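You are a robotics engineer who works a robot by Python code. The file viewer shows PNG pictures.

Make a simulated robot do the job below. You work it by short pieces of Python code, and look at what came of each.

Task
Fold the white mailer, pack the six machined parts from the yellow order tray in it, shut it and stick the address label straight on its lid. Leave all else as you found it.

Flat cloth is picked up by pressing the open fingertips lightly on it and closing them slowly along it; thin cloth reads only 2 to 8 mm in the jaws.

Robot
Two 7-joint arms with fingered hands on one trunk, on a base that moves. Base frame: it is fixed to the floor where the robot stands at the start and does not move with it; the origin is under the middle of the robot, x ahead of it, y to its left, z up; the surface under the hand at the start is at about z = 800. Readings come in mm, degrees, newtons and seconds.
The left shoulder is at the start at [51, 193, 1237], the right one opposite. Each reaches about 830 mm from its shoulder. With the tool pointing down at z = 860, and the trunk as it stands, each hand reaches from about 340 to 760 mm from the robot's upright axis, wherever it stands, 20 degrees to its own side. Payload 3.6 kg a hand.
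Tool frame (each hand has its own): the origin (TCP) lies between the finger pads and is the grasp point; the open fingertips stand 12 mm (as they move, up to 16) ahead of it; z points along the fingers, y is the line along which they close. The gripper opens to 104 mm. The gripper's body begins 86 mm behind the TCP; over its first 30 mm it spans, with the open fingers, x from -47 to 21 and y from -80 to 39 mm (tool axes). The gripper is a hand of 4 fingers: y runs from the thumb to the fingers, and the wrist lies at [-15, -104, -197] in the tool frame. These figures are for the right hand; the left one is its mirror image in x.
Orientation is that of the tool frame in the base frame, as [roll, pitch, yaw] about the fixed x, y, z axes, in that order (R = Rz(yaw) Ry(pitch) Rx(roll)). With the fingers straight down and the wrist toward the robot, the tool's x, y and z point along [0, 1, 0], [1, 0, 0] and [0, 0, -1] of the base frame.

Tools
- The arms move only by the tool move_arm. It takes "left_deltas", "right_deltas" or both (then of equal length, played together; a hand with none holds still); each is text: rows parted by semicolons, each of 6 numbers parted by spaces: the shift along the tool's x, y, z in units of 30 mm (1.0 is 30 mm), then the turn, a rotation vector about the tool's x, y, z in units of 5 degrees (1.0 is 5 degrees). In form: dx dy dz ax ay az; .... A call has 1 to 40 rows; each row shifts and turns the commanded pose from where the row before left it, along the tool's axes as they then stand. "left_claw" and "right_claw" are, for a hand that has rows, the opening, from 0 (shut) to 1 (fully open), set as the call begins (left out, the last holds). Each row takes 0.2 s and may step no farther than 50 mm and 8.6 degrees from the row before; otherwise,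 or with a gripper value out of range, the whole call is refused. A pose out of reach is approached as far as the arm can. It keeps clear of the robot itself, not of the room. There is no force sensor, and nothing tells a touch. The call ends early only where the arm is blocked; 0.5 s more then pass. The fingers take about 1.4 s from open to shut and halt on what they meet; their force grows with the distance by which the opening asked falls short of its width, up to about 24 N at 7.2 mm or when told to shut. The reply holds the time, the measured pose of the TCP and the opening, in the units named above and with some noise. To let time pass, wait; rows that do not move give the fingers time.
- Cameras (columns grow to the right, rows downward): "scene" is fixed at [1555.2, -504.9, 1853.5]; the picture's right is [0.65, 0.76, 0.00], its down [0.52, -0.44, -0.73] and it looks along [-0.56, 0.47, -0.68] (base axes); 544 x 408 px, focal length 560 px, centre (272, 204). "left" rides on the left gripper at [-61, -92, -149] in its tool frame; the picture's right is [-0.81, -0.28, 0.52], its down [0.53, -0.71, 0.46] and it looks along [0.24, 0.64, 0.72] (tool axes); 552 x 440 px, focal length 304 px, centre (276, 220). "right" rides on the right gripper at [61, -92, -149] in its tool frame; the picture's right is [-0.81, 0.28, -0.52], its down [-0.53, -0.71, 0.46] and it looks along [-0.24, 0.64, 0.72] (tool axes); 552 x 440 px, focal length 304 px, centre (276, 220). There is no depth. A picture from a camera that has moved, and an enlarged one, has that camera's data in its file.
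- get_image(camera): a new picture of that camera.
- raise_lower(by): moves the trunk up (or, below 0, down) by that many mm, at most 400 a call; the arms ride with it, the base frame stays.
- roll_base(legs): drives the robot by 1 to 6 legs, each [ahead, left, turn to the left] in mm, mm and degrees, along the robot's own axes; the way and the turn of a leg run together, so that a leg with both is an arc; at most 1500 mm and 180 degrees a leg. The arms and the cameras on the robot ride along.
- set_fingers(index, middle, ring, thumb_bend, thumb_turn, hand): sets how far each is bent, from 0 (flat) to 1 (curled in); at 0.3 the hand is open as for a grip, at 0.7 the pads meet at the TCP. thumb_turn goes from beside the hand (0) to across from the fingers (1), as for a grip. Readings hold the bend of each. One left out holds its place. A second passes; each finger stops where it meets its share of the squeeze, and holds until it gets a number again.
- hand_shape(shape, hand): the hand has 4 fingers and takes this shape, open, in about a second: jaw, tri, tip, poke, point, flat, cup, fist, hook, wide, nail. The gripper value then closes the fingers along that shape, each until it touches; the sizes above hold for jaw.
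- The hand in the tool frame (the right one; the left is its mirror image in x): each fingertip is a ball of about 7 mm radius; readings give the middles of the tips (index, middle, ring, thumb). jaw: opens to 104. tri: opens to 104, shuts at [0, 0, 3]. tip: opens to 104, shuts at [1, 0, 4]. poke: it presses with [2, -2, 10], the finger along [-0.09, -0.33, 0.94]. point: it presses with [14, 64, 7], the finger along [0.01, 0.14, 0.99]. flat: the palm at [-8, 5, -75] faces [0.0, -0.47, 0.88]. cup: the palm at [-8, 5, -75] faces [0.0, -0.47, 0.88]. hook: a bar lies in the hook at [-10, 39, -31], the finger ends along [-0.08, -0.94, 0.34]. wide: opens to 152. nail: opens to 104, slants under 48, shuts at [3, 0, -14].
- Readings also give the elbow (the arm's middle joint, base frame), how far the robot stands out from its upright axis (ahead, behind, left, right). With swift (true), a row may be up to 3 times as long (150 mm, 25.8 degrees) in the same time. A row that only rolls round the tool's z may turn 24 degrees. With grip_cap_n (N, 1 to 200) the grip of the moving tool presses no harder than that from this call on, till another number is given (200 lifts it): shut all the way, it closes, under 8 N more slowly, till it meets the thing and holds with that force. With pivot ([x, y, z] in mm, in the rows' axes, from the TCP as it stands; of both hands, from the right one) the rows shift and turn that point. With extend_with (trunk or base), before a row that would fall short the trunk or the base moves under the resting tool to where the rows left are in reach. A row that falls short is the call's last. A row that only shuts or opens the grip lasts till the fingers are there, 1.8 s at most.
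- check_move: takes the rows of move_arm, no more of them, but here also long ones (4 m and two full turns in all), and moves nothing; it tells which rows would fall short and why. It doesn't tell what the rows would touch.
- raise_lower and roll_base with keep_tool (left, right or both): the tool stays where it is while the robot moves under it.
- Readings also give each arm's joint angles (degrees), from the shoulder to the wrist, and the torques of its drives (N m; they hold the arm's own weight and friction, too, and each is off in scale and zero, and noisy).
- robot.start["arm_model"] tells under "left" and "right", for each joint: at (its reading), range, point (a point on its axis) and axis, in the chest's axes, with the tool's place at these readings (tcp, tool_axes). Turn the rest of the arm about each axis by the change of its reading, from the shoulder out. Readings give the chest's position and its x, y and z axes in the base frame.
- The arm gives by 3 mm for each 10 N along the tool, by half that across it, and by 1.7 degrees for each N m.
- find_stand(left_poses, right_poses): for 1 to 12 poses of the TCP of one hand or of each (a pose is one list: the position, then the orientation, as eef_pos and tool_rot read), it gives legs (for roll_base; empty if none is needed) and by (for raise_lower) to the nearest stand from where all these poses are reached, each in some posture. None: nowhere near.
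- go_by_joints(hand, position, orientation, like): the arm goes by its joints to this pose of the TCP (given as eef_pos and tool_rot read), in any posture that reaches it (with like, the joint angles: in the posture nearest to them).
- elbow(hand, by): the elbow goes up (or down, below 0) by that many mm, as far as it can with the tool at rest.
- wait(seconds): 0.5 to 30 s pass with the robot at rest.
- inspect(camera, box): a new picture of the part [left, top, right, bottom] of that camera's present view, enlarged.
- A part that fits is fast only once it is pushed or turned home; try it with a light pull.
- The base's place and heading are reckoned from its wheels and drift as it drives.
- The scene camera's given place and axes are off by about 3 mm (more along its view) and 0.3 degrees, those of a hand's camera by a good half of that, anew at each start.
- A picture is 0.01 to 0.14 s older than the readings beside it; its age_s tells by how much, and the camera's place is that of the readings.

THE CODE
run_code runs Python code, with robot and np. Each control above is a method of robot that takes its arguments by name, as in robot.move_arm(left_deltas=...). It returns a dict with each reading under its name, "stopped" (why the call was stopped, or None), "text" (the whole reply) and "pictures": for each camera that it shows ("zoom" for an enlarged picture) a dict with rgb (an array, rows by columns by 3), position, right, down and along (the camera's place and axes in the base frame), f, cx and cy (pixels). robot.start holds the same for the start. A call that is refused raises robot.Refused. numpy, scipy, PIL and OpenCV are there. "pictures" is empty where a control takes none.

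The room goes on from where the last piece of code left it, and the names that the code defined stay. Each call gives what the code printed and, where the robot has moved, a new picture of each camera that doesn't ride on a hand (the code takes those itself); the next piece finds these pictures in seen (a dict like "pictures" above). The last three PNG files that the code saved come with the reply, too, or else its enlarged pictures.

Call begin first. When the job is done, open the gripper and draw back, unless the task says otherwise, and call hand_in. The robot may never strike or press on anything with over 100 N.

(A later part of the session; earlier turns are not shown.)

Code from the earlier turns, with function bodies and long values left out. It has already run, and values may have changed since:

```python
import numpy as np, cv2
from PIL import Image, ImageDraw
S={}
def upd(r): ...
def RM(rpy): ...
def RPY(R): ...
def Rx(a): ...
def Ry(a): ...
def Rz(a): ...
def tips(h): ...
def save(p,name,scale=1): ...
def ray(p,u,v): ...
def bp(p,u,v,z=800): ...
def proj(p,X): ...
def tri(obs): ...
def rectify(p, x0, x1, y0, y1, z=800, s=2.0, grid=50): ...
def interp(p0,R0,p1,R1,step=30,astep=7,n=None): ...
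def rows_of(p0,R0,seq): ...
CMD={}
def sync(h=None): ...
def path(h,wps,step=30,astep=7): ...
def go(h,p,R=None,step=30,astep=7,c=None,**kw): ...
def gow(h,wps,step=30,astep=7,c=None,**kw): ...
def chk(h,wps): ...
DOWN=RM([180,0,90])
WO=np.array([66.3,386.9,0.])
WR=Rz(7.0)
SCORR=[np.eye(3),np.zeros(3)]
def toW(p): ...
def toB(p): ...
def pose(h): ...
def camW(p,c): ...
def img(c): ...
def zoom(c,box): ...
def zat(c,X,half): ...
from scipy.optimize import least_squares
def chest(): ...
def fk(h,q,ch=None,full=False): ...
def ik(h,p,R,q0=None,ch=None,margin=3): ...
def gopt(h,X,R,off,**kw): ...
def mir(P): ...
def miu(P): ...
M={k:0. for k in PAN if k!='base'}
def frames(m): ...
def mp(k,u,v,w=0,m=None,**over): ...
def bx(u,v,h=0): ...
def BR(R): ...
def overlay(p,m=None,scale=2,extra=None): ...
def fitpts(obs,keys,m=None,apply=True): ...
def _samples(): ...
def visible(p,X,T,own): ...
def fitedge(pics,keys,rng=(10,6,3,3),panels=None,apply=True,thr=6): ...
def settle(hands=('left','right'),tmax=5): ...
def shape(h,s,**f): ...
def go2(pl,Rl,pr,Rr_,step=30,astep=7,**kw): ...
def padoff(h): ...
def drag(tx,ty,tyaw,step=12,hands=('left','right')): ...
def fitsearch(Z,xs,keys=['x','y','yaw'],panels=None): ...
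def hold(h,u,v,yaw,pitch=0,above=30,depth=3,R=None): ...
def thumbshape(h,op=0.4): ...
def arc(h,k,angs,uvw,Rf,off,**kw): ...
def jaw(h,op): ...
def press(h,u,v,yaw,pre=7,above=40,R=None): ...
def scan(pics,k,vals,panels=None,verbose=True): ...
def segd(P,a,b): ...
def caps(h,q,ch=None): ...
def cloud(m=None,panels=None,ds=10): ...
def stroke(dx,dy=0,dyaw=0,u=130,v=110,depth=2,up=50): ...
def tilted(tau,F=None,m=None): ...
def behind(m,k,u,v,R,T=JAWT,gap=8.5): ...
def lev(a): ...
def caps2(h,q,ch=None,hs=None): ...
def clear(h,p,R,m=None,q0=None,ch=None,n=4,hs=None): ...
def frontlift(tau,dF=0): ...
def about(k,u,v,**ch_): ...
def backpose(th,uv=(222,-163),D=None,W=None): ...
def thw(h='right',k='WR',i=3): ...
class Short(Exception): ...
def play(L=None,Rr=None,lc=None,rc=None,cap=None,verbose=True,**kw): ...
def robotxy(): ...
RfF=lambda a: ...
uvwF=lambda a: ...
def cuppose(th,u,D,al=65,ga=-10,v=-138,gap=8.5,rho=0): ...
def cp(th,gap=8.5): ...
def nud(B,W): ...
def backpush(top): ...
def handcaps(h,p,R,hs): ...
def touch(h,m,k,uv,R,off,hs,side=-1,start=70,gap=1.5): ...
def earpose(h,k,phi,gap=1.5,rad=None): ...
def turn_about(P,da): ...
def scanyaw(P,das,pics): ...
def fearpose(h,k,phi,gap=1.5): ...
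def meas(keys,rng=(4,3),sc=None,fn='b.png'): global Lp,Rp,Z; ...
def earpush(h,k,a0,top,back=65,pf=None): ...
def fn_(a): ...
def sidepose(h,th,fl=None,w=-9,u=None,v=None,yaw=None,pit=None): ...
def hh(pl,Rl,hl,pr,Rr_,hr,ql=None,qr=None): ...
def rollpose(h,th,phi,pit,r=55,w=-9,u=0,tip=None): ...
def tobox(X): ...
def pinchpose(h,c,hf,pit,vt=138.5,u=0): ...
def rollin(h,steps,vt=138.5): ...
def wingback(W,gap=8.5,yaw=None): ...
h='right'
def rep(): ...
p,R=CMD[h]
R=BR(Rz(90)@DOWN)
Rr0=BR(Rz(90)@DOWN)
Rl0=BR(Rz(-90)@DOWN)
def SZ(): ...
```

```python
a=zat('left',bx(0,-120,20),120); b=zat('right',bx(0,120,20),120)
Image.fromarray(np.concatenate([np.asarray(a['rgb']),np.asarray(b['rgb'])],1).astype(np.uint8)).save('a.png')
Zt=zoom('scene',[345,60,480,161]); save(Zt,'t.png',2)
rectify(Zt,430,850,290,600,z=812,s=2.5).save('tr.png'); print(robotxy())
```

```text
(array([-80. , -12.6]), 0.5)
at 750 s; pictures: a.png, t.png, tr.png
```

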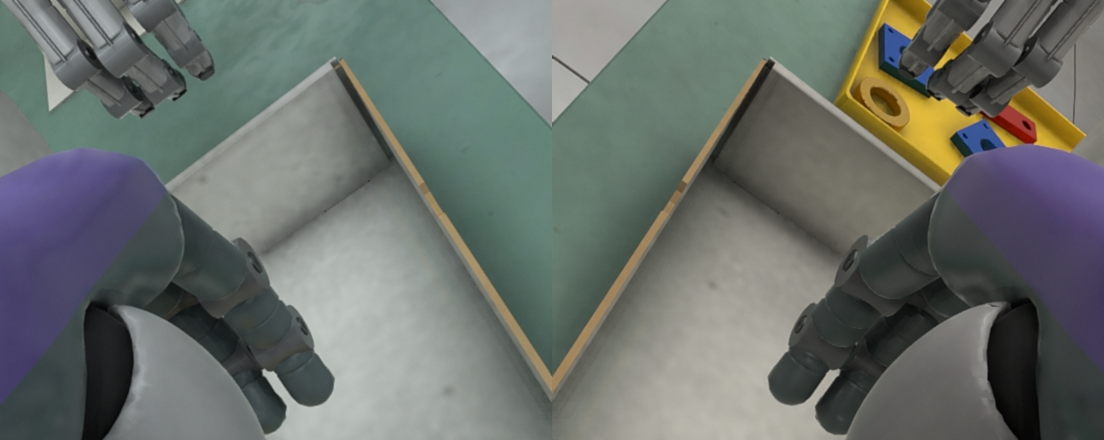

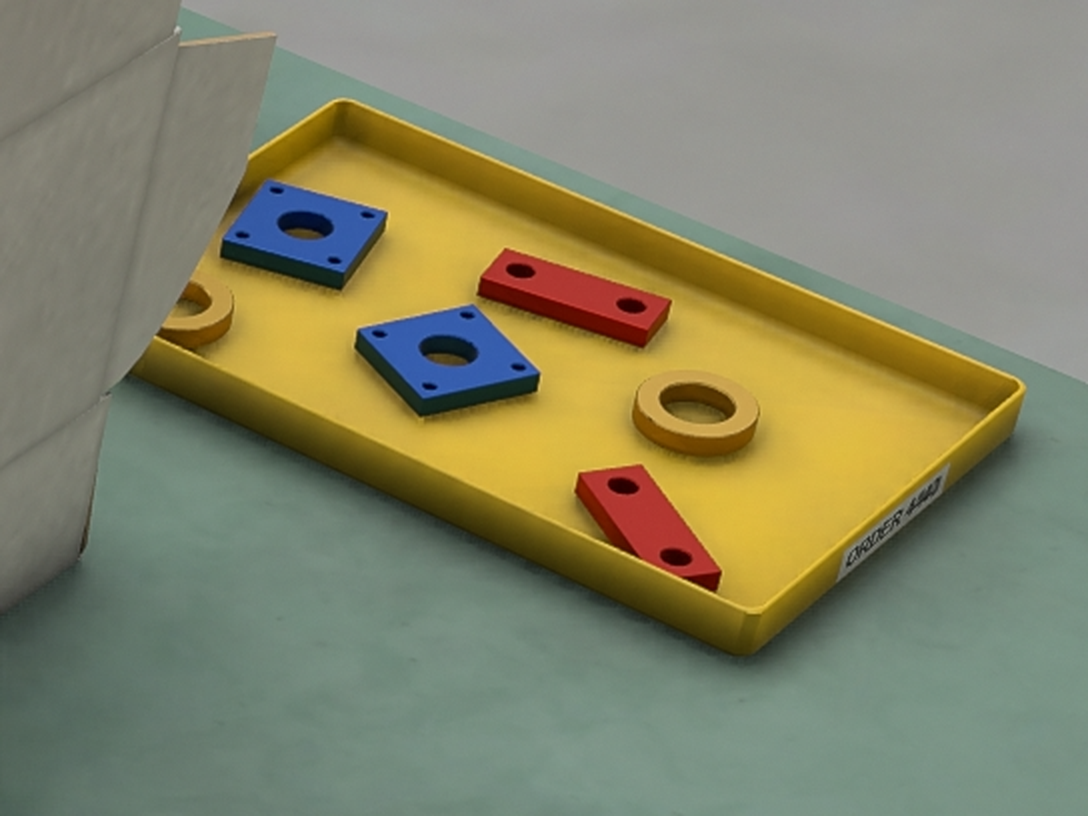

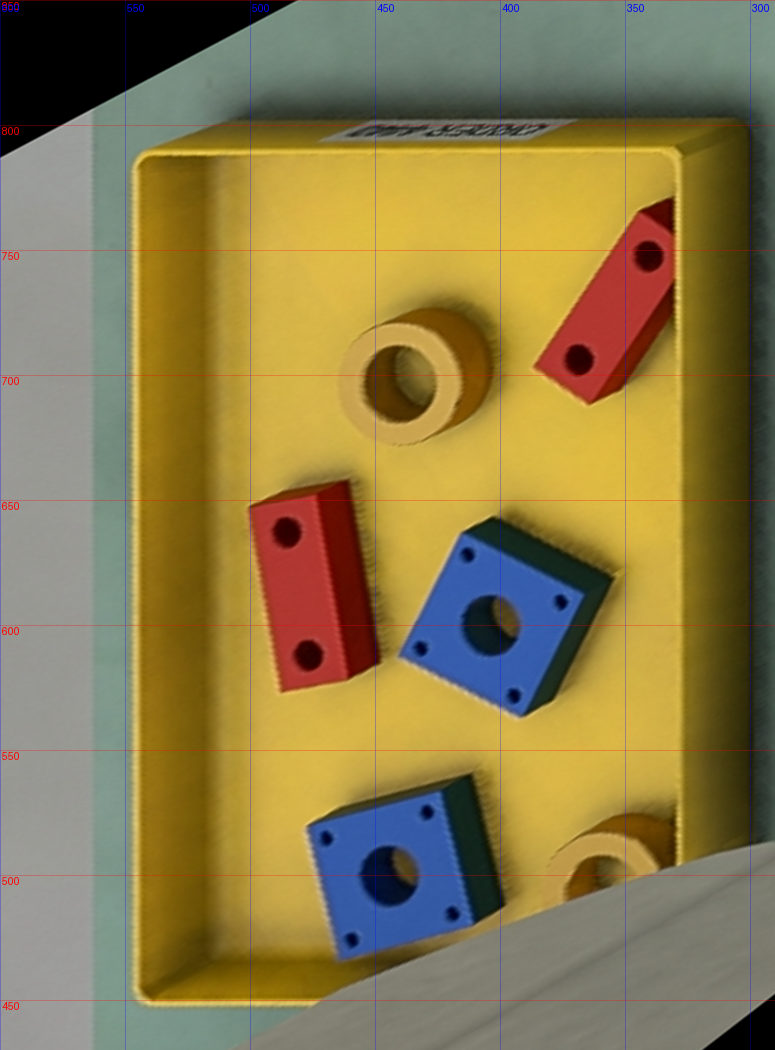

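```python
print([k for k in S.keys()]); print({k:S[k] for k in S if 'out' in k or 'base' in k or 'chest' in k or 'trunk' in k})
def BP(p,R): return [float(x) for x in list(toB(p))+list(RPY(WR@R))]
def fs(l=None,r=None):
    a={}
    if l: a['left_poses']=[BP(*x) for x in l]
    if r: a['right_poses']=[BP(*x) for x in r]
    o=robot.find_stand(**a); return o['text'][:400]
Y=lambda a:Rz(a)@DOWN
print(fs(l=[((697,440,813),Y(0))]))
print(fs(l=[((727,354,813),Y(57))]))
print(fs(l=[((727,354,813),Y(-123))]))
print(fs(r=[((727,354,813),Y(57))]))
print(fs(l=[((613,481,813),Y(-80)),((600,403,813),Y(-27)),(bx(30,-55,15),Y(-90))]))
```

```text
['stopped', 'time', 'left_eef_pos', 'left_tool_rot', 'left_grip_width', 'left_shape', 'left_bend', 'left_fingertips', 'left_joint angles', 'left_joint torques', 'left_elbow', 'right_eef_pos', 'right_tool_rot', 'right_grip_width', 'right_shape', 'right_bend', 'right_fingertips', 'right_joint angles', 'right_joint torques', 'right_elbow', 'trunk travel left (down, up)', 'robot x, y, heading', 'stands out', 'chest position', 'chest axes', 'arm_model', 'taken', '2.09 times; it has an f, cx and cy of its own', '3.71 times; it has an f, cx and cy of its own', 'right hand out of reach, approached as far as the arm can', "right joints allow a turn about the tool's z of", 'text', '3.67 times; it has an f, cx and cy of its own', '3.07 times; it has an f, cx and cy of its own', '2.93 times; it has an f, cx and cy of its own', '6.88 times; it has an f, cx and cy of its own', '4.95 times; it has an f, cx and cy of its own', '3.89 times; it has an f, cx and cy of its own', "left joints allow a turn about the tool's z of", '5.00 times; it has an f, cx and cy of its own', '3.68 times; it has an f, cx and cy of its own', '5.44 times; it has an f, cx and cy of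 its own', '6.00 times; it has an f, cx and cy of its own', '6.04 times; it has an f, cx and cy of its own', '3.94 times; it has an f, cx and cy of its own', '3.93 times; it has an f, cx and cy of its own', '12.36 times; it has an f, cx and cy of its own', 'left hand out of reach, approached as far as the arm can', 'the left hand was carried 20.0 mm aside', '2.51 times; it has an f, cx and cy of its own', '4.60 times; it has an f, cx and cy of its own', '4.58 times; it has an f, cx and cy of its own', '6.90 times; it has an f, cx and cy of its own', '6.13 times; it has an f, cx and cy of its own', '6.11 times; it has an f, cx and cy of its own', '2.29 times; it has an f, cx and cy of its own', '2.30 times; it has an f, cx and cy of its own', '4.03 times; it has an f, cx and cy of its own']
{'trunk travel left (down, up)': [-466.0, 70.0], 'stands out': [597.0, 260.0, 468.0, 370.0], 'chest position': [21.5, 372.4, 1245.2], 'chest axes': [[0.9259, 0.1178, -0.3588], [-0.1262, 0.992, 0.0], [0.356, 0.0453, 0.9334]], 'right hand out of reach, approached as far as the arm can': 'row 9 (row 9: joint 4 at its end (1 is at the shoulder); short by 10.0 mm and 0.0 degrees)', "right joints allow a turn about the tool's z of": [120.0, -70.0], "left joints allow a turn about the tool's z of": [290.0, -40.0], 'left hand out of reach, approached as far as the arm can': 'row 1 (row 1: joint 4 at its end (1 is at the shoulder); short by 19.0 mm and 0.0 degrees)'}
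legs: [[150.0, 150.0, 0.0]]
by: -100.0
legs: [[225.0, 0.0, 0.0]]
by: -100.0
legs: [[375.0, 75.0, 0.0]]
by: -100.0
legs: [[300.0, 225.0, 0.0]]
by: -100.0
legs: [[225.0, 150.0, 0.0]]
by: -100.0
at 750 s; pictures: scene
```

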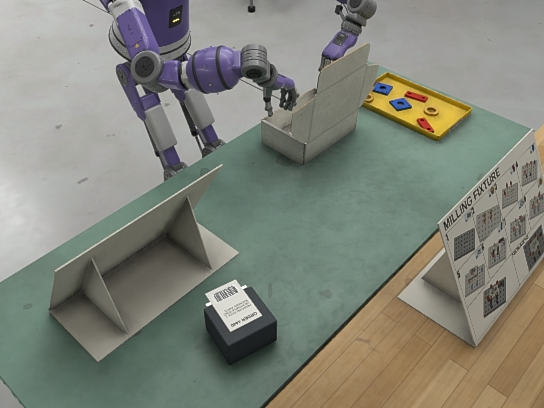

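```python
Lp=img('left'); Rp=img('right'); save(Lp,'l.png',2); save(Rp,'r.png',2)
Zr=zoom('scene',[60,0,300,200]); save(Zr,'z.png',2)
```

```text
at 750 s; pictures: l.png, r.png, z.png
```

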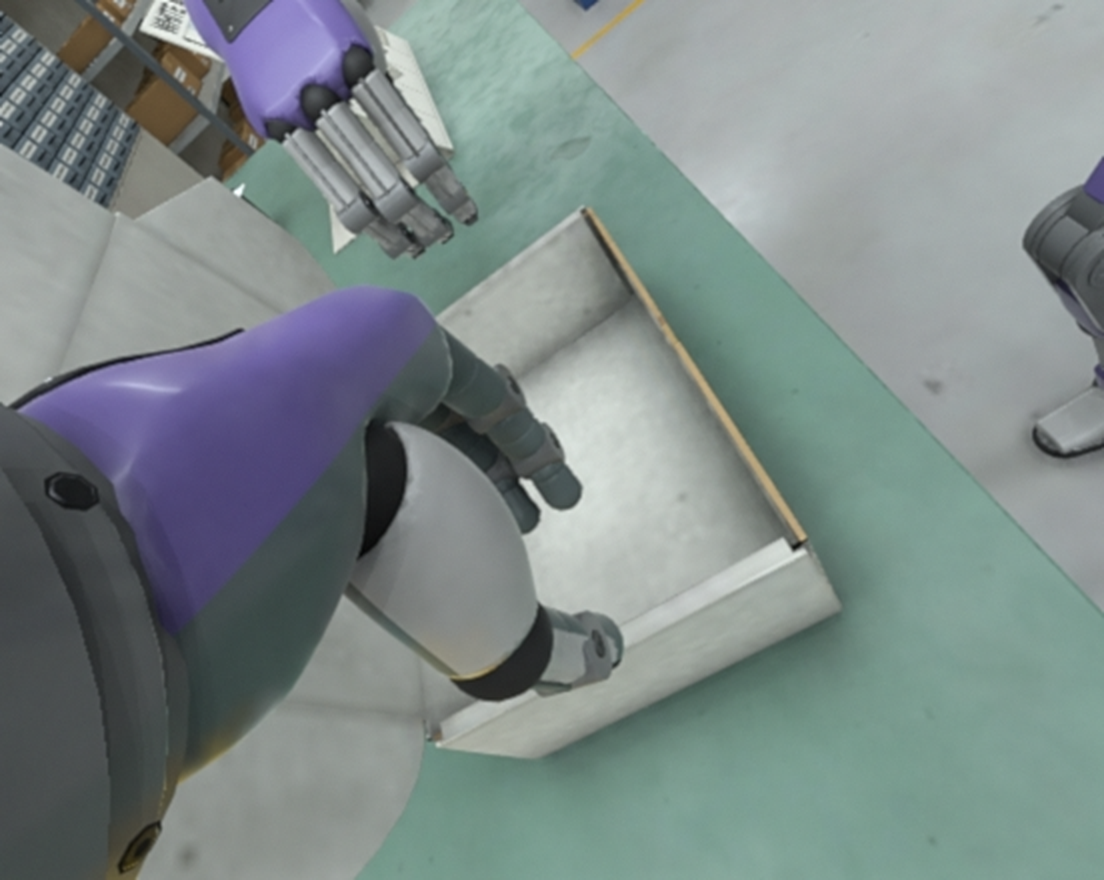

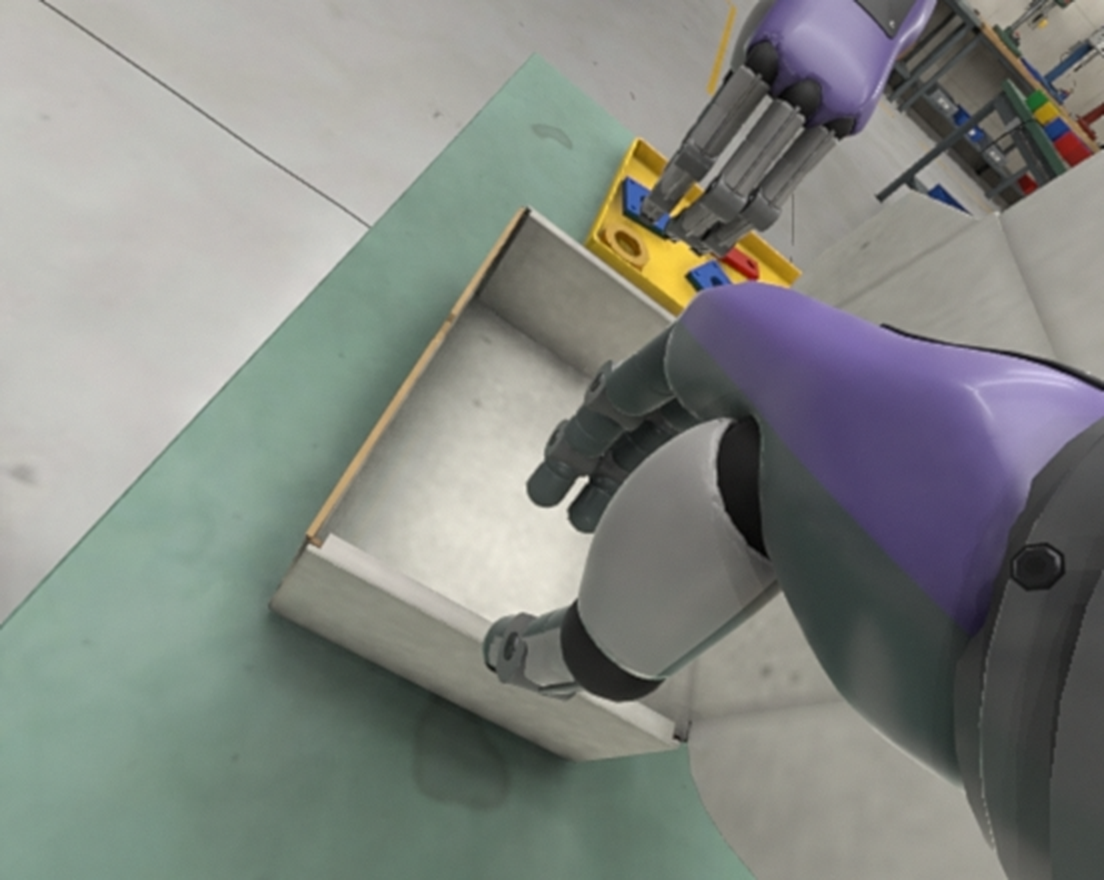

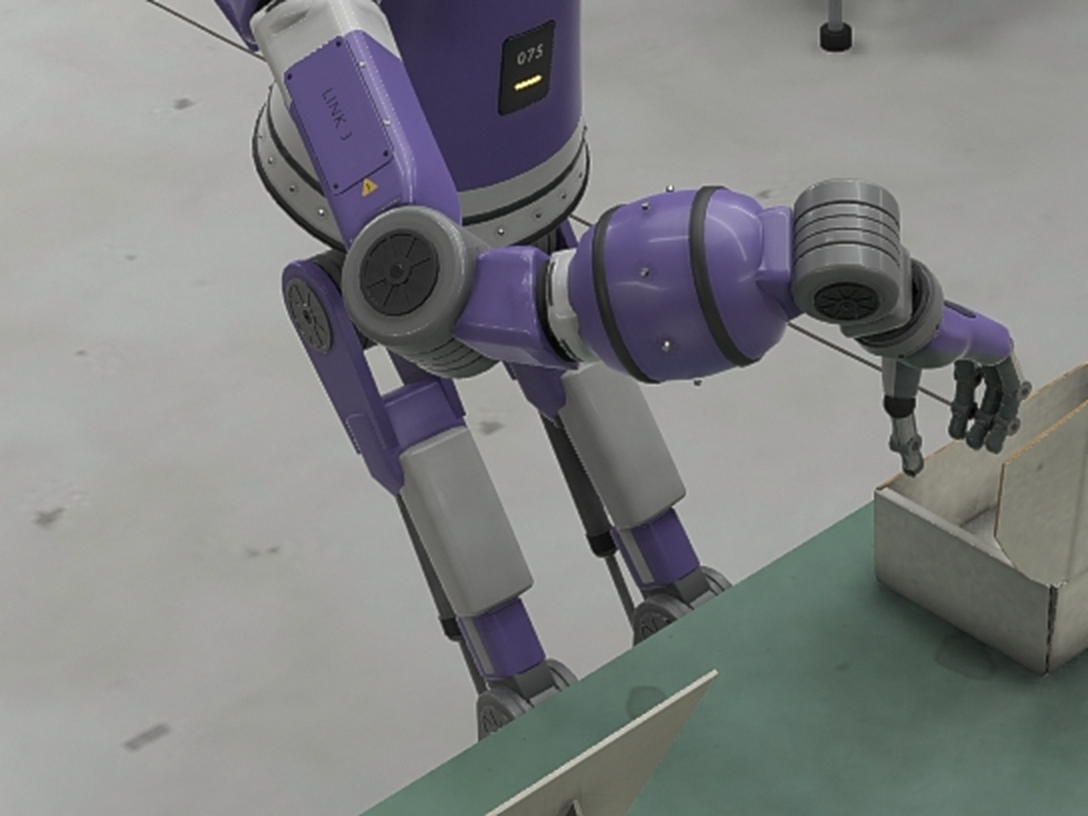

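```python
print('toe',bp(Lp,1033/2,435/2,10))
def aty(p,u,v,y):
    o,d=ray(p,u,v); return o+d*(y-o[1])/d[1]
for y in (-60,-100,-140): print(y,'knee front',aty(Lp,1025/2,240/2,y),'scene knee',aty(Zr,500/2,720/2,y-50),'thigh',aty(Zr,490/2,605/2,y))
print('waist',aty(Zr,520/2,240/2,-12))
# table underframe from an earlier close picture is not kept; shoulder position now:
p_,R_,J=fk('left',np.array(S['left_joint angles']),None,True); print(J.round(0))
```

```text
toe [   9.34 -129.95   10.  ]
-60 knee front [103.46 -60.   592.32] scene knee [ -65.96 -110.    422.73] thigh [-126.55  -60.    502.18]
-100 knee front [  69.89 -100.    533.2 ] scene knee [  -5.33 -150.    482.73] thigh [ -66.53 -100.    556.02]
-140 knee front [  36.33 -140.    474.07] scene knee [  55.31 -190.    542.73] thigh [  -6.5  -140.    609.87]
waist [-66.57 -12.   894.4 ]
[[ -28.  116. 1238.]
 [ -28.  184. 1238.]
 [  37.  251. 1241.]
 [ 209.  389. 1237.]
 [ 301.  377. 1211.]
 [ 469.  297. 1148.]
 [ 469.  265. 1104.]]
at 750 s; pictures: none, as the robot has not moved
```

```python
wl=[(np.array([330,250,980.]),Y(-60))]; wr=[(np.array([330,-200,985.]),Y(70)),(np.array([270,-345,985.]),Y(50))]
print(chk('left',wl)[:30],chk('right',wr)[:30])
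gow('left',wl,verbose=False); gow('right',wr,verbose=False)
def drive(legs):
    r=upd(robot.roll_base(legs=legs)); sync(); print(r['text'][:150].replace('\n',' '),robotxy(),pose('left')[0],pose('right')[0])
drive([[0,205,0]]); drive([[130,0,0]])
Lp=img('left'); save(Lp,'l.png',2)
```

```text
every row is in reach
left fin every row is in reach
right fi
time: 757.7 left_eef_pos: [337.5, 877.3, 982.7] left_tool_rot: [179.9, -0.1, 37.1] left_grip_width: 35.7 left_shape: jaw left_bend: [0.56, 0.56, 0.56, (array([-78. , 192.9]), 0.20000000000000018) [328.94 453.69 982.7 ] [ 270.54 -138.5   984.  ]
time: 759.4 left_eef_pos: [467.0, 893.7, 981.5] left_tool_rot: [180.0, -0.1, 37.1] left_grip_width: 35.7 left_shape: jaw left_bend: [0.56, 0.56, 0.56, (array([ 51.7, 197.8]), 0.2999999999999998) [459.48 454.19 981.5 ] [ 399.5  -139.33  984.7 ]
at 759 s; pictures: scene, l.png
```

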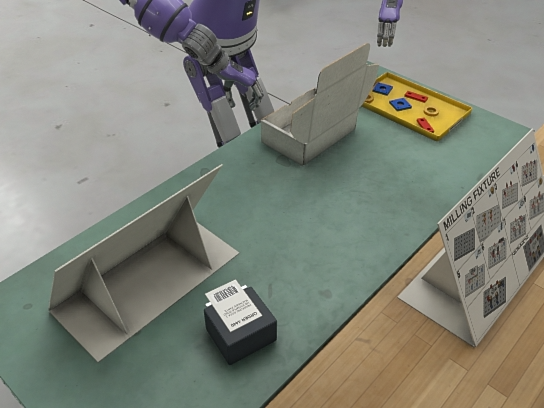

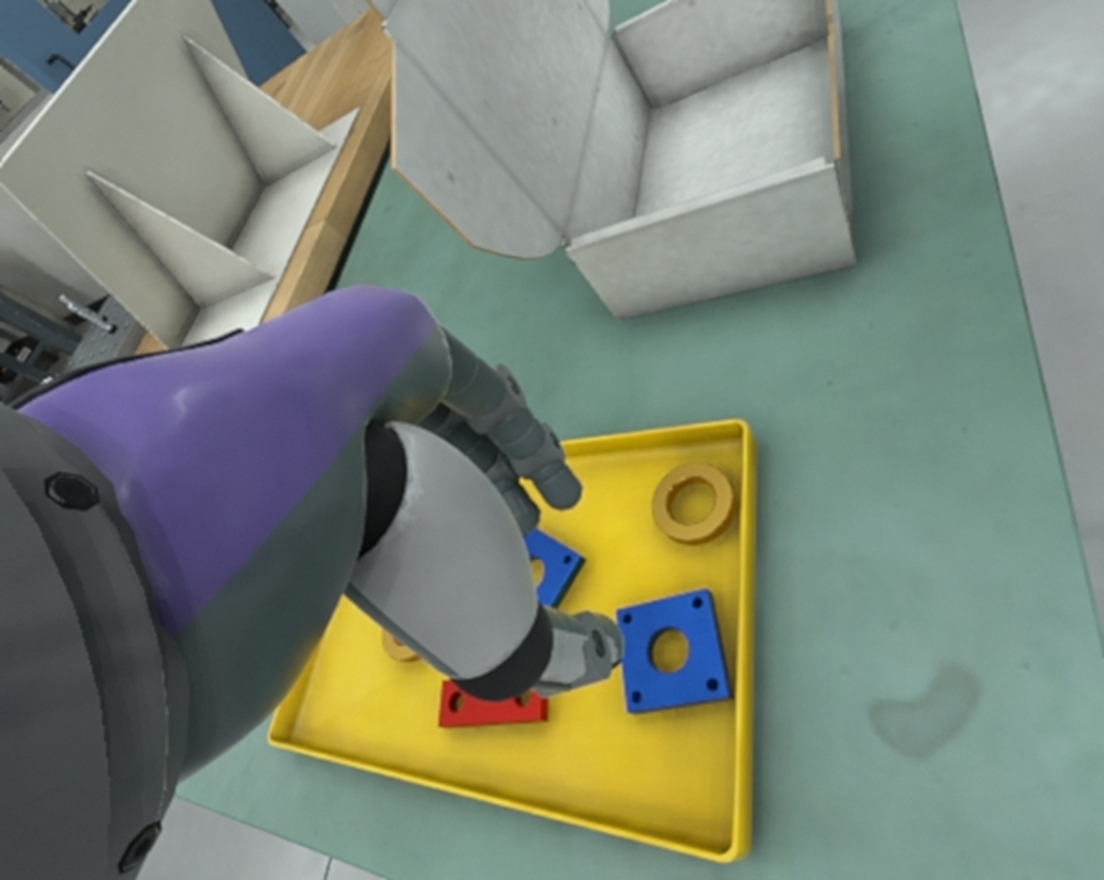

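```python
WO0=WO.copy(); WR0=WR.copy()
def camW(p,c):
    q=dict(p)
    if c=='scene':
        q['position']=WR0.T@(np.array(p['position'])-WO0)+SCORR[1]
        for k in('right','down','along'): q[k]=SCORR[0]@WR0.T@np.array(p[k])
    else:
        q['position']=toW(p['position'])
        for k in('right','down','along'): q[k]=WR.T@np.array(p[k])
    q['cam']=c
    return q
Z=SZ(); ms=fitedge([Z],['x','y','yaw','D','WR','WL','T'],rng=(4,3))
Rp=img('right'); mh=fitedge([Lp,Rp],['x','y','yaw'],rng=(10,6,3),apply=False)
overlay(Lp,mh).save('l0.png')
wl=[(np.array([640,450,960.]),Y(-35))]; print(chk('left',wl)[:30]); gow('left',wl,c=0.9); settle(['left'])
Lp2=img('left'); save(Lp2,'l.png',2)
print(robot.start['arm_model']['left'].keys())
```

```text
{'x': 481.2, 'y': 69.2, 'yaw': -0.7, 'D': -4.9, 'WR': 8.0, 'WL': -1.5, 'T': 0.2} n 143 med 0.32
{'x': 477.8, 'y': 73.5, 'yaw': -0.1} n 186 med 0.59
every row is in reach
left fin
left pos [638.8 449.7 959.8] err [-1.2 -0.3 -0.2] aerr [ 0.1  0.  -0.2] w 94.0
dict_keys(['at', 'range', 'point', 'axis', 'slides', 'tcp', 'tool_axes'])
at 762 s; pictures: scene, l0.png, l.png
```

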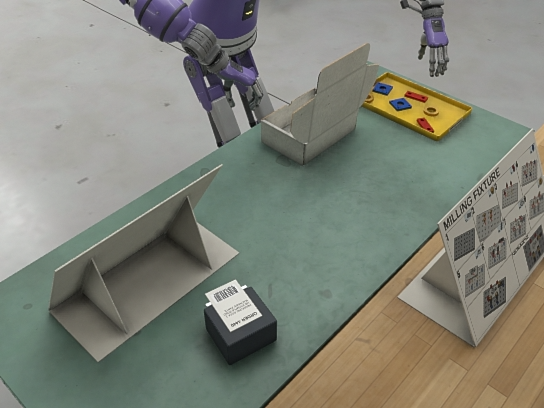

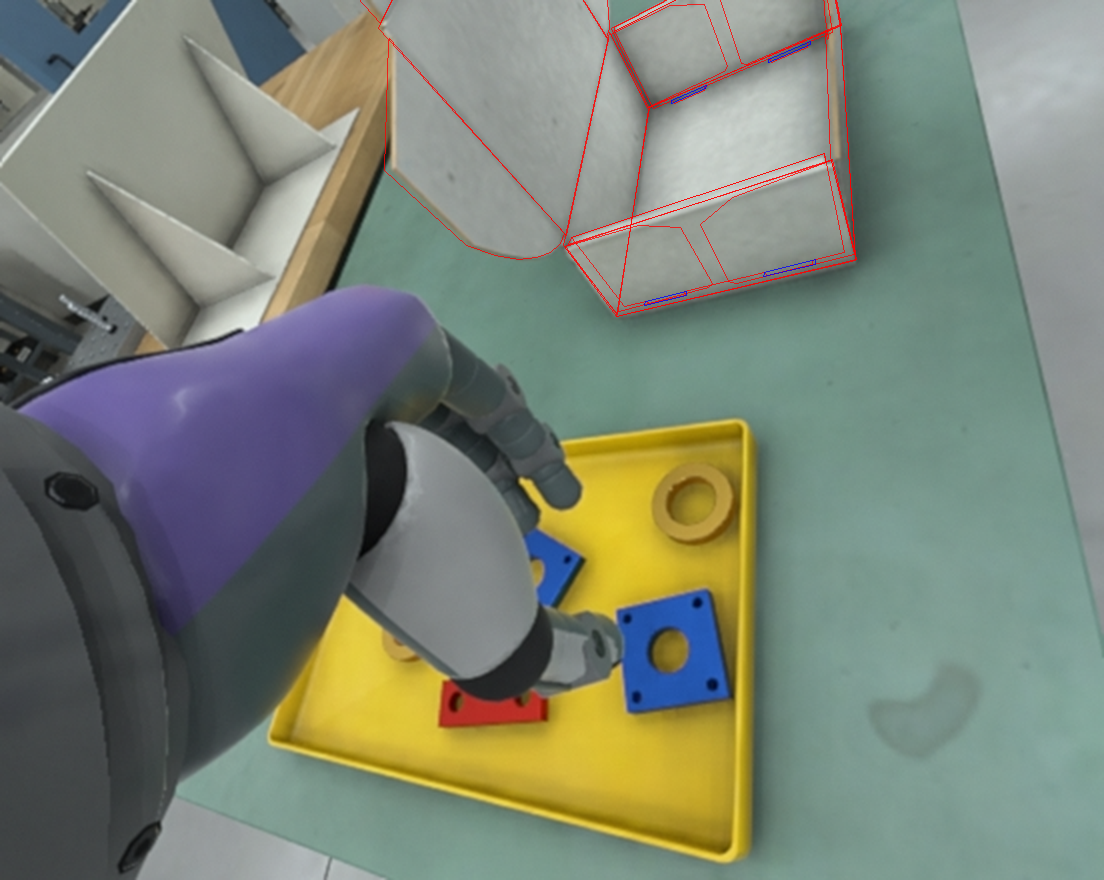

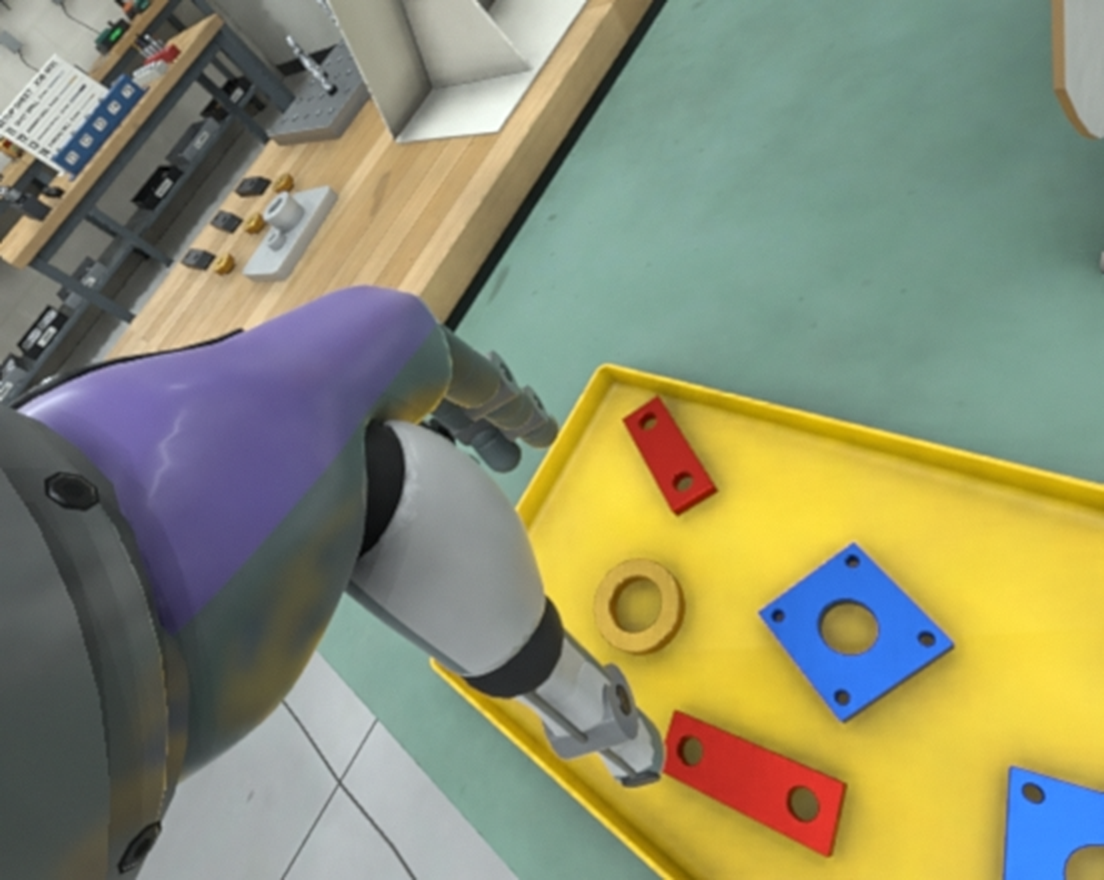

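```python
M.update(x=478.,y=73.,yaw=-0.2,D=-5.5)
print('A hole',tri([(Lp,627/2,617/2),(Lp2,1033/2,793/2)]), tri([(Lp,627/2,617/2),(Lp2,1033/2,793/2),(Zt,334/2,260/2)]))
print('A corner',tri([(Lp,616/2,609/2),(Lp2,1011/2,767/2)]))
print('B hole',tri([(Lp,567/2,559/2),(Lp2,927/2,639/2)]))
print('C corner',tri([(Lp,546/2,721/2),(Lp2,829/2,855/2)]))
print('B hole sc',tri([(Zt,379/2,334/2),(Lp2,842/2,698/2)]),tri([(Zt,379/2,334/2),(Lp2,927/2,639/2)]))
print('E hole',tri([(Zt,622/2,486/2),(Lp2,684/2,483/2)]),'C hole',tri([(Zt,520/2,271/2),(Lp2,804/2,803/2)]))
a=rectify(Lp,440,810,295,550,z=812,s=2.5); b=rectify(Lp2,440,810,295,550,z=812,s=2.5)
Image.fromarray(np.concatenate([np.asarray(a),np.asarray(b)],1)).save('tr.png')
```

```text
A hole (array([519.22, 434.84, 812.92]), [0.1, 0.1]) (array([520.62, 434.44, 808.66]), [0.8, 1.6, 1.1])
A corner (array([527.05, 430.46, 812.37]), [0.2, 0.2])
B hole (array([565.24, 400.69, 813.31]), [0.5, 0.5])
C corner (array([567.41, 494.39, 804.33]), [0.5, 0.5])
B hole sc (array([572.35, 427.79, 797.06]), [17.2, 17.2]) (array([566.94, 399.88, 807.54]), [1.3, 1.3])
E hole (array([701.9 , 374.39, 806.91]), [0.8, 0.8]) C hole (array([582.86, 483.3 , 806.64]), [1.1, 1.1])
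at 762 s; pictures: tr.png
```

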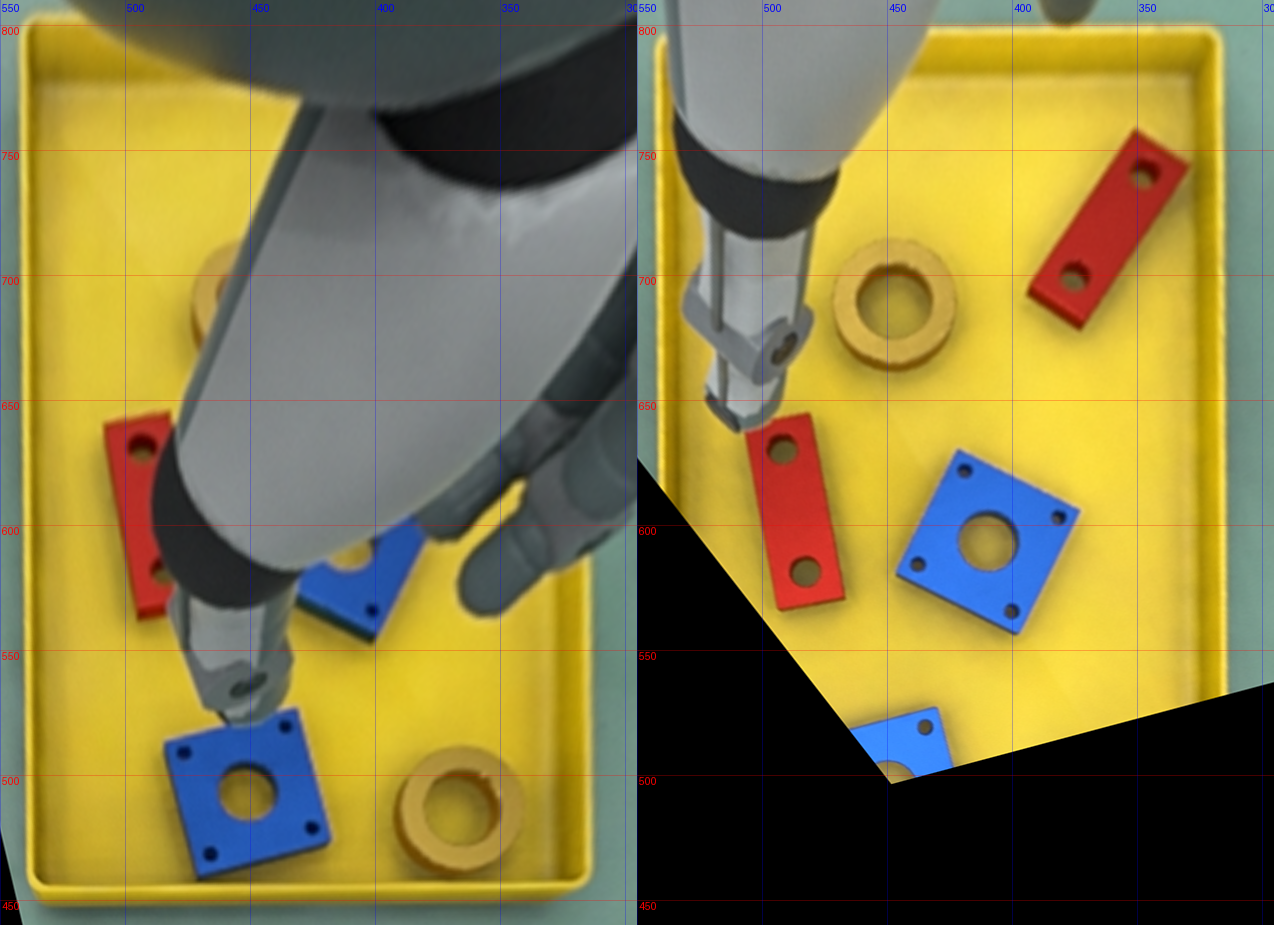

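```python
PARTS={'A':dict(c=(493.5,451),k='fl',yaw=-75.2),'F':dict(c=(487,366),k='ri',yaw=-50),'B':dict(c=(593.5,410),k='fl',yaw=-26.5),
       'C':dict(c=(605.5,487.5),k='li',yaw=-79.6),'D':dict(c=(689,447),k='ri',yaw=-10),'E':dict(c=(720.3,361.8),k='li',yaw=56.5)}
KD={'fl':(28,28,4),'ri':(24.5,24.5,2.5),'li':(37.5,13,4)}   # half size along tool x, tool y, centre offset in tool x
def handpts(y0):
    P=[]
    for x,z in ((-6,4),(11,4),(27,0)):
        P+=[(x,y0,z,9),(x,y0+(59-y0)*.2,-18,10),(x*1.05,55-(59-y0)*.45,-42,11),(x*1.1,24,-68,12)]
    P+=[(0,-y0,3,9),(-3,-60+(59-y0)*.7,-24,11),(-8,-52+(59-y0)*.3,-58,14),(-13,-45,-75,14),(32,10,-78,15)]
    return np.array(P,float)
def axes2(a): a=np.radians(a); return np.array([[-np.sin(a),np.cos(a)],[np.cos(a),np.sin(a)]])  # rows: tool x, tool y
def sdf(k,c,a,P):
    L=(P-c)@axes2(a).T
    if k=='ri': return np.linalg.norm(L,axis=1)-24.5
    d=abs(L)-KD[k][:2]; return np.linalg.norm(np.maximum(d,0),axis=1)+np.minimum(d.max(1),0)
def outl(k,c,a):
    if k=='ri': t=np.linspace(0,2*np.pi,17)[:-1]; return c+24.5*np.c_[np.cos(t),np.sin(t)]
    g=np.array([(i,j) for i in(-1,-.5,0,.5,1) for j in(-1,0,1) if abs(i)==1 or abs(j)==1])*KD[k][:2]; return c+g@axes2(a)
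def layout_cl(x,ks):
    out=[]
    for i,k in enumerate(ks):
        c=x[3*i:3*i+2];a=x[3*i+2]; H=handpts(KD[k][1]+4+7.5); Q=c+(H[:,:2]-[KD[k][2],0])@axes2(a); r=H[:,3]; O=outl(k,c,a)
        out+=[(83.5-abs(Q[:,0])-r).min(),(118.5-abs(Q[:,1])-r).min(),(O[:,0]+76).min(),(83-O[:,0]).min(),(111-abs(O[:,1])).min()]
        low=H[:,2]>-5
        for j in range(i):
            cj=x[3*j:3*j+2];aj=x[3*j+2]
            out+=[(sdf(ks[j],cj,aj,Q[low])-r[low]).min(),min(sdf(ks[j],cj,aj,O).min(),sdf(k,c,a,outl(ks[j],cj,aj)).min())]
    return np.array(out)
from scipy.optimize import minimize
import time,itertools
rng_=np.random.default_rng(1); best=[]; t0=time.time()
while time.time()-t0<45:
    ks=list(rng_.permutation(['fl','fl','ri','ri','li','li']))
    cells=rng_.permutation([(a,b) for a in(-35,35) for b in(-60,0,60)])
    x0=np.concatenate([[c[0],c[1],rng_.choice([-90,-90,-60,-30,0])] for c in cells]).astype(float)
    s=least_squares(lambda x:np.maximum(7-layout_cl(x,ks),0),x0,bounds=([-70,-100,-100]*6,[70,100,10]*6),max_nfev=25)
    best.append((layout_cl(s.x,ks).min(),ks,s.x))
best.sort(key=lambda b:-b[0]); print(len(best))
for b in best[:5]: print(round(b[0],1),[(str(k),)+tuple(b[2][3*i:3*i+3].round(0).tolist()) for i,k in enumerate(b[1])])
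```

```text
30
3.9 [('fl', -39.0, -16.0, -85.0), ('li', 32.0, 8.0, -78.0), ('ri', -33.0, 63.0, -66.0), ('li', 28.0, 66.0, 5.0), ('fl', -20.0, -76.0, 5.0), ('ri', 35.0, -55.0, -93.0)]
3.6 [('fl', 23.0, 66.0, -59.0), ('ri', -48.0, -22.0, -91.0), ('ri', -38.0, 54.0, -77.0), ('li', 14.0, 7.0, -59.0), ('li', -10.0, -67.0, -5.0), ('fl', 37.0, -53.0, -95.0)]
3.6 [('li', -19.0, 67.0, -5.0), ('fl', 36.0, -57.0, -90.0), ('ri', 26.0, 61.0, -69.0), ('fl', 22.0, 4.0, -1.0), ('li', -34.0, -62.0, -90.0), ('ri', -45.0, 2.0, -87.0)]
0.8 [('li', -20.0, -15.0, 0.0), ('fl', -20.0, -81.0, 0.0), ('ri', 35.0, -59.0, -90.0), ('ri', -31.0, 68.0, -58.0), ('li', 36.0, 1.0, -90.0), ('fl', 29.0, 66.0, -67.0)]
-0.3 [('fl', -37.0, 62.0, -76.0), ('fl', -44.0, -61.0, -90.0), ('li', -32.0, 0.0, -91.0), ('ri', 35.0, -9.0, -92.0), ('li', 28.0, -62.0, -64.0), ('ri', 22.0, 66.0, -58.0)]
at 762 s; pictures: none, as the robot has not moved
```

```python
ORDER=['A','C','F','E','B','D']; LAY=dict(zip(ORDER,best[0][2].reshape(6,3)))
def tcp_for(k,c,yaw,z):
    R=Y(yaw); return np.array([c[0],c[1],z])-R[:,0]*KD[k][2],R
def pickpose(n,z): P=PARTS[n]; return tcp_for(P['k'],P['c'],P['yaw'],z)
def placepose(n,z): u,v,a=LAY[n]; return tcp_for(PARTS[n]['k'],bx(u,v)[:2],a+M['yaw'],z)
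go('right',[350,-235,1000],Y(65),verbose=False)
for n in ORDER:
    out=[]
    for f,z in ((pickpose,814),(pickpose,930),(placepose,935),(placepose,815)):
        q,e=ik('left',*f(n,z)); out.append((round(e),q.round(0).astype(int).tolist()))
    print(n,out)
n='A'; gow('left',[pickpose(n,880)],c=(56+14)/104); settle(['left'])
def look(n,fn='l.png'):
    global Lp
    Lp=img('left'); P=PARTS[n]; c=np.array(P['c']); a=rectify(Lp,c[0]-70,c[0]+70,c[1]-70,c[1]+70,z=812.5,s=4,grid=0); d=ImageDraw.Draw(a)
    for X in outl(P['k'],c,P['yaw']): x,y=(c[1]+70-X[1])*4,(c[0]+70-X[0])*4; d.ellipse([x-2,y-2,x+2,y+2],fill=(0,255,0))
    for X in tips('left'): x,y=(c[1]+70-X[1])*4,(c[0]+70-X[0])*4; d.ellipse([x-29,y-29,x+29,y+29],outline=(255,0,255))
    a.save(fn)
look(n)
```

```text
A [(0, [94, 62, -109, 89, -55, 36, 104]), (0, [115, 69, -115, 101, -58, 46, 117]), (0, [70, 10, -62, 102, -122, 76, 169]), (0, [76, 13, -87, 90, -118, 48, 169])]
C [(0, [89, 40, -95, 42, -45, 63, 82]), (0, [105, 50, -101, 61, -47, 65, 96]), (0, [79, 14, -67, 92, -115, 67, 169]), (0, [91, 12, -104, 79, -100, 33, 169])]
F [(0, [46, 53, -49, 107, -121, 48, 169]), (17, [136, 56, -144, 115, -78, 17, 169]), (24, [139, 7, -144, 110, -50, 0, 169]), (0, [117, 6, -144, 104, 4, -20, 103])]
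E [(3, [91, -6, -115, 11, 68, -61, 93]), (0, [109, 9, -114, 47, 68, -76, 103]), (0, [133, -3, -131, 107, 61, -61, 128]), (0, [110, -3, -133, 95, 44, -65, 128])]
B [(19, [114, 39, -144, 83, -58, 2, 169]), (27, [132, 46, -144, 93, -58, 15, 169]), (0, [112, -18, -110, 87, 57, -85, 117]), (0, [89, -18, -113, 74, 37, -82, 112])]
D [(14, [109, 28, -144, 56, -40, 9, 169]), (27, [125, 35, -144, 67, -41, 19, 169]), (0, [109, 1, -107, 73, -66, 40, 145]), (0, [93, -3, -109, 57, -67, 36, 132])]
left pos [487.7 449.3 880.6] err [-1.9 -0.7  0.6] aerr [ 0.3 -0.3 -0.2] w 72.5
at 766 s; pictures: scene, l.png
```

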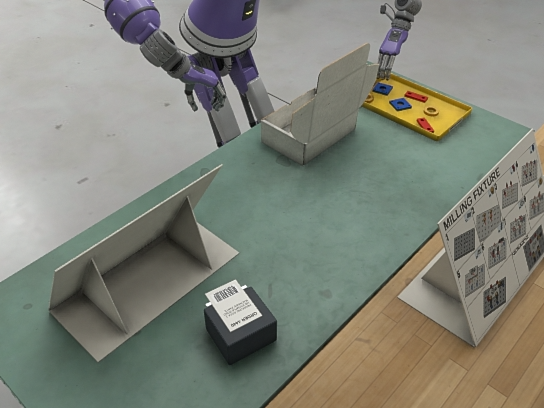

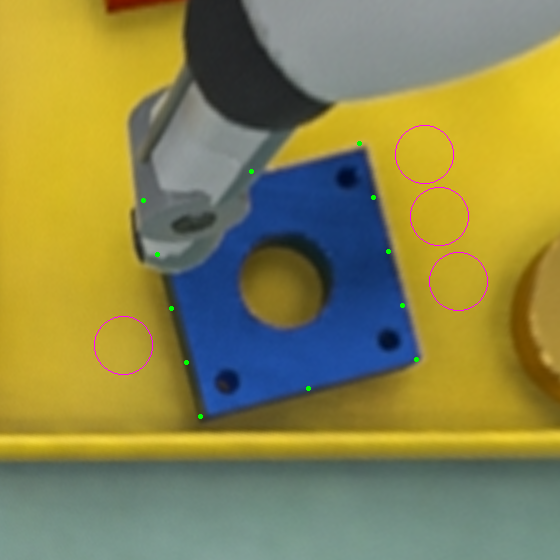

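```python
seed=np.array([48,23,-39,91,62,-71,-47.])
for n in ORDER:
    out=[]
    for f,z in ((pickpose,814),(pickpose,930),(placepose,935),(placepose,815)):
        q,e=ik('left',*f(n,z),q0=seed); out.append((round(e),q.round(0).astype(int).tolist()))
    print(n,out)
go('left',pickpose('A',935)[0],None,verbose=False)
p,R=pickpose('A',935); q,e=ik('left',p,R,q0=seed); print(q,e)
```

```text
A [(0, [38, 45, -21, 89, 80, -74, -66]), (0, [44, 50, -16, 101, 86, -85, -52]), (0, [59, 2, -49, 102, 48, -87, -20]), (0, [50, 4, -53, 90, 44, -72, -32])]
C [(0, [68, 30, -27, 41, 77, -83, -92]), (0, [71, 37, -25, 61, 80, -93, -75]), (0, [64, 3, -45, 92, 50, -84, -22]), (0, [55, 3, -47, 79, 46, -69, -34])]
F [(0, [30, 36, -20, 107, 53, -66, -26]), (0, [39, 40, -16, 120, 59, -82, -14]), (0, [50, 11, -41, 117, 40, -91, -7]), (0, [40, 13, -44, 104, 34, -73, -18])]
E [(3, [86, -6, -53, 11, 7, -64, 87]), (0, [83, 3, -41, 47, 0, -92, 79]), (0, [45, -10, -42, 107, -18, -105, 40]), (0, [35, -7, -42, 95, -23, -84, 45])]
B [(0, [42, 28, -18, 89, 40, -64, -12]), (0, [50, 32, -17, 101, 44, -81, -4]), (0, [60, -20, -65, 87, -8, -108, 68]), (0, [45, -20, -62, 74, -22, -88, 67])]
D [(0, [59, 23, -23, 62, 33, -56, -3]), (0, [64, 27, -22, 76, 35, -74, 3]), (0, [71, -7, -49, 72, 58, -81, -38]), (0, [67, -7, -56, 57, 60, -65, -50])]
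[ 44.7   50.59 -15.79 101.67  85.91 -85.35 -51.95] 0.0016276003422894649
at 767 s; pictures: scene
```

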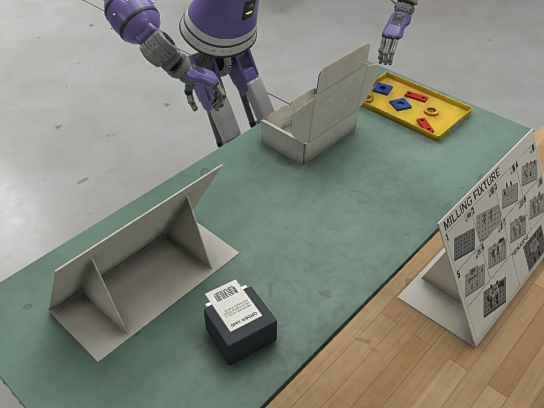

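```python
p=np.array([470,600,1000.]); R=Y(-60); print(chk('left',[(p,R)])[:30]); go('left',p,R,verbose=False)
q,e=ik('left',p,R,q0=seed); print(q,e,S['left_joint angles'])
b=BP(p,R)
try:
    r=upd(robot.go_by_joints(hand='left',position=b[:3],orientation=b[3:],like=[float(x) for x in q])); print(r['text'][:200])
except robot.Refused as ex: print('REF',ex)
sync('left'); print(pose('left')[0],S['left_joint angles'])
```

```text
every row is in reach
left fin
[ 35.72  57.06  11.83  93.62  89.12 -96.83 -54.18] 0.003028320409082585 [115.1, 87.5, -101.2, 94.2, -57.4, 62.6, 116.3]
time: 773.3
left_eef_pos: [460.3, 1039.4, 1001.4]
left_tool_rot: [-180.0, 0.0, 37.0]
left_grip_width: 72.7
left_shape: jaw
left_bend: [0.43, 0.43, 0.43, 0.42, 0.99]
left_fingertips: [[-6.2, 42.5, 3.6]
[ 470.58  599.62 1001.4 ] [35.5, 57.5, 11.4, 93.5, 89.5, -96.1, -54.4]
at 773 s; pictures: scene
```

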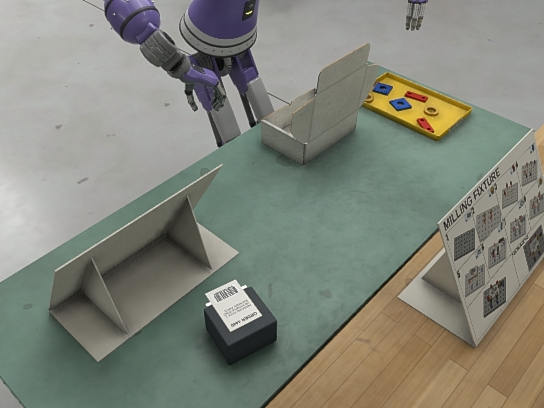

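```python
def hover(n,z=860):
    k=PARTS[n]['k']; gow('left',[pickpose(n,930),pickpose(n,z)],c=(2*KD[k][1]+12)/104,verbose=False); settle(['left'])
    return pose('left')[0]-CMD['left'][0]
def grab(n,err,z=814.5,cap=12):
    p,R=pickpose(n,z); p=p-np.array([err[0],err[1],0])*0.8
    go('left',p+[0,0,12],R,step=12,verbose=False); go('left',p,R,step=3); print(tips('left').round(1).tolist())
    go('left',p,R,c=0,cap=cap,verbose=False); settle(['left']); w0=S['left_grip_width']
    go('left',p+[0,0,30],R,step=6,verbose=False); print('grip',w0,S['left_grip_width'],S['left_fingertips'])
PARTS['A']['c']=(493.3,450)
e=hover('A'); print(e); look('A','l0.png'); grab('A',e); Lp=img('left'); save(Lp,'l.png',2); save(zat('scene',(493,450,830),30),'z.png',2)
```

```text
[ 0.11  0.61 -0.8 ]
left pos [488.8 448.4 814.5] err [-0.6 -0.1 -0. ] aerr [ 0.  -0.1  0. ] w 69.1
[[494.1, 406.8, 810.4], [509.3, 412.5, 810.1], [524.9, 414.4, 814.8], [478.4, 488.8, 811.4]]
grip 49.1 49.0 [[-6.4, 29.6, 3.6], [10.7, 30.4, 4.4], [26.7, 29.3, -0.5], [-0.2, -35.5, 2.2]]
at 784 s; pictures: scene, l0.png, l.png, z.png
```

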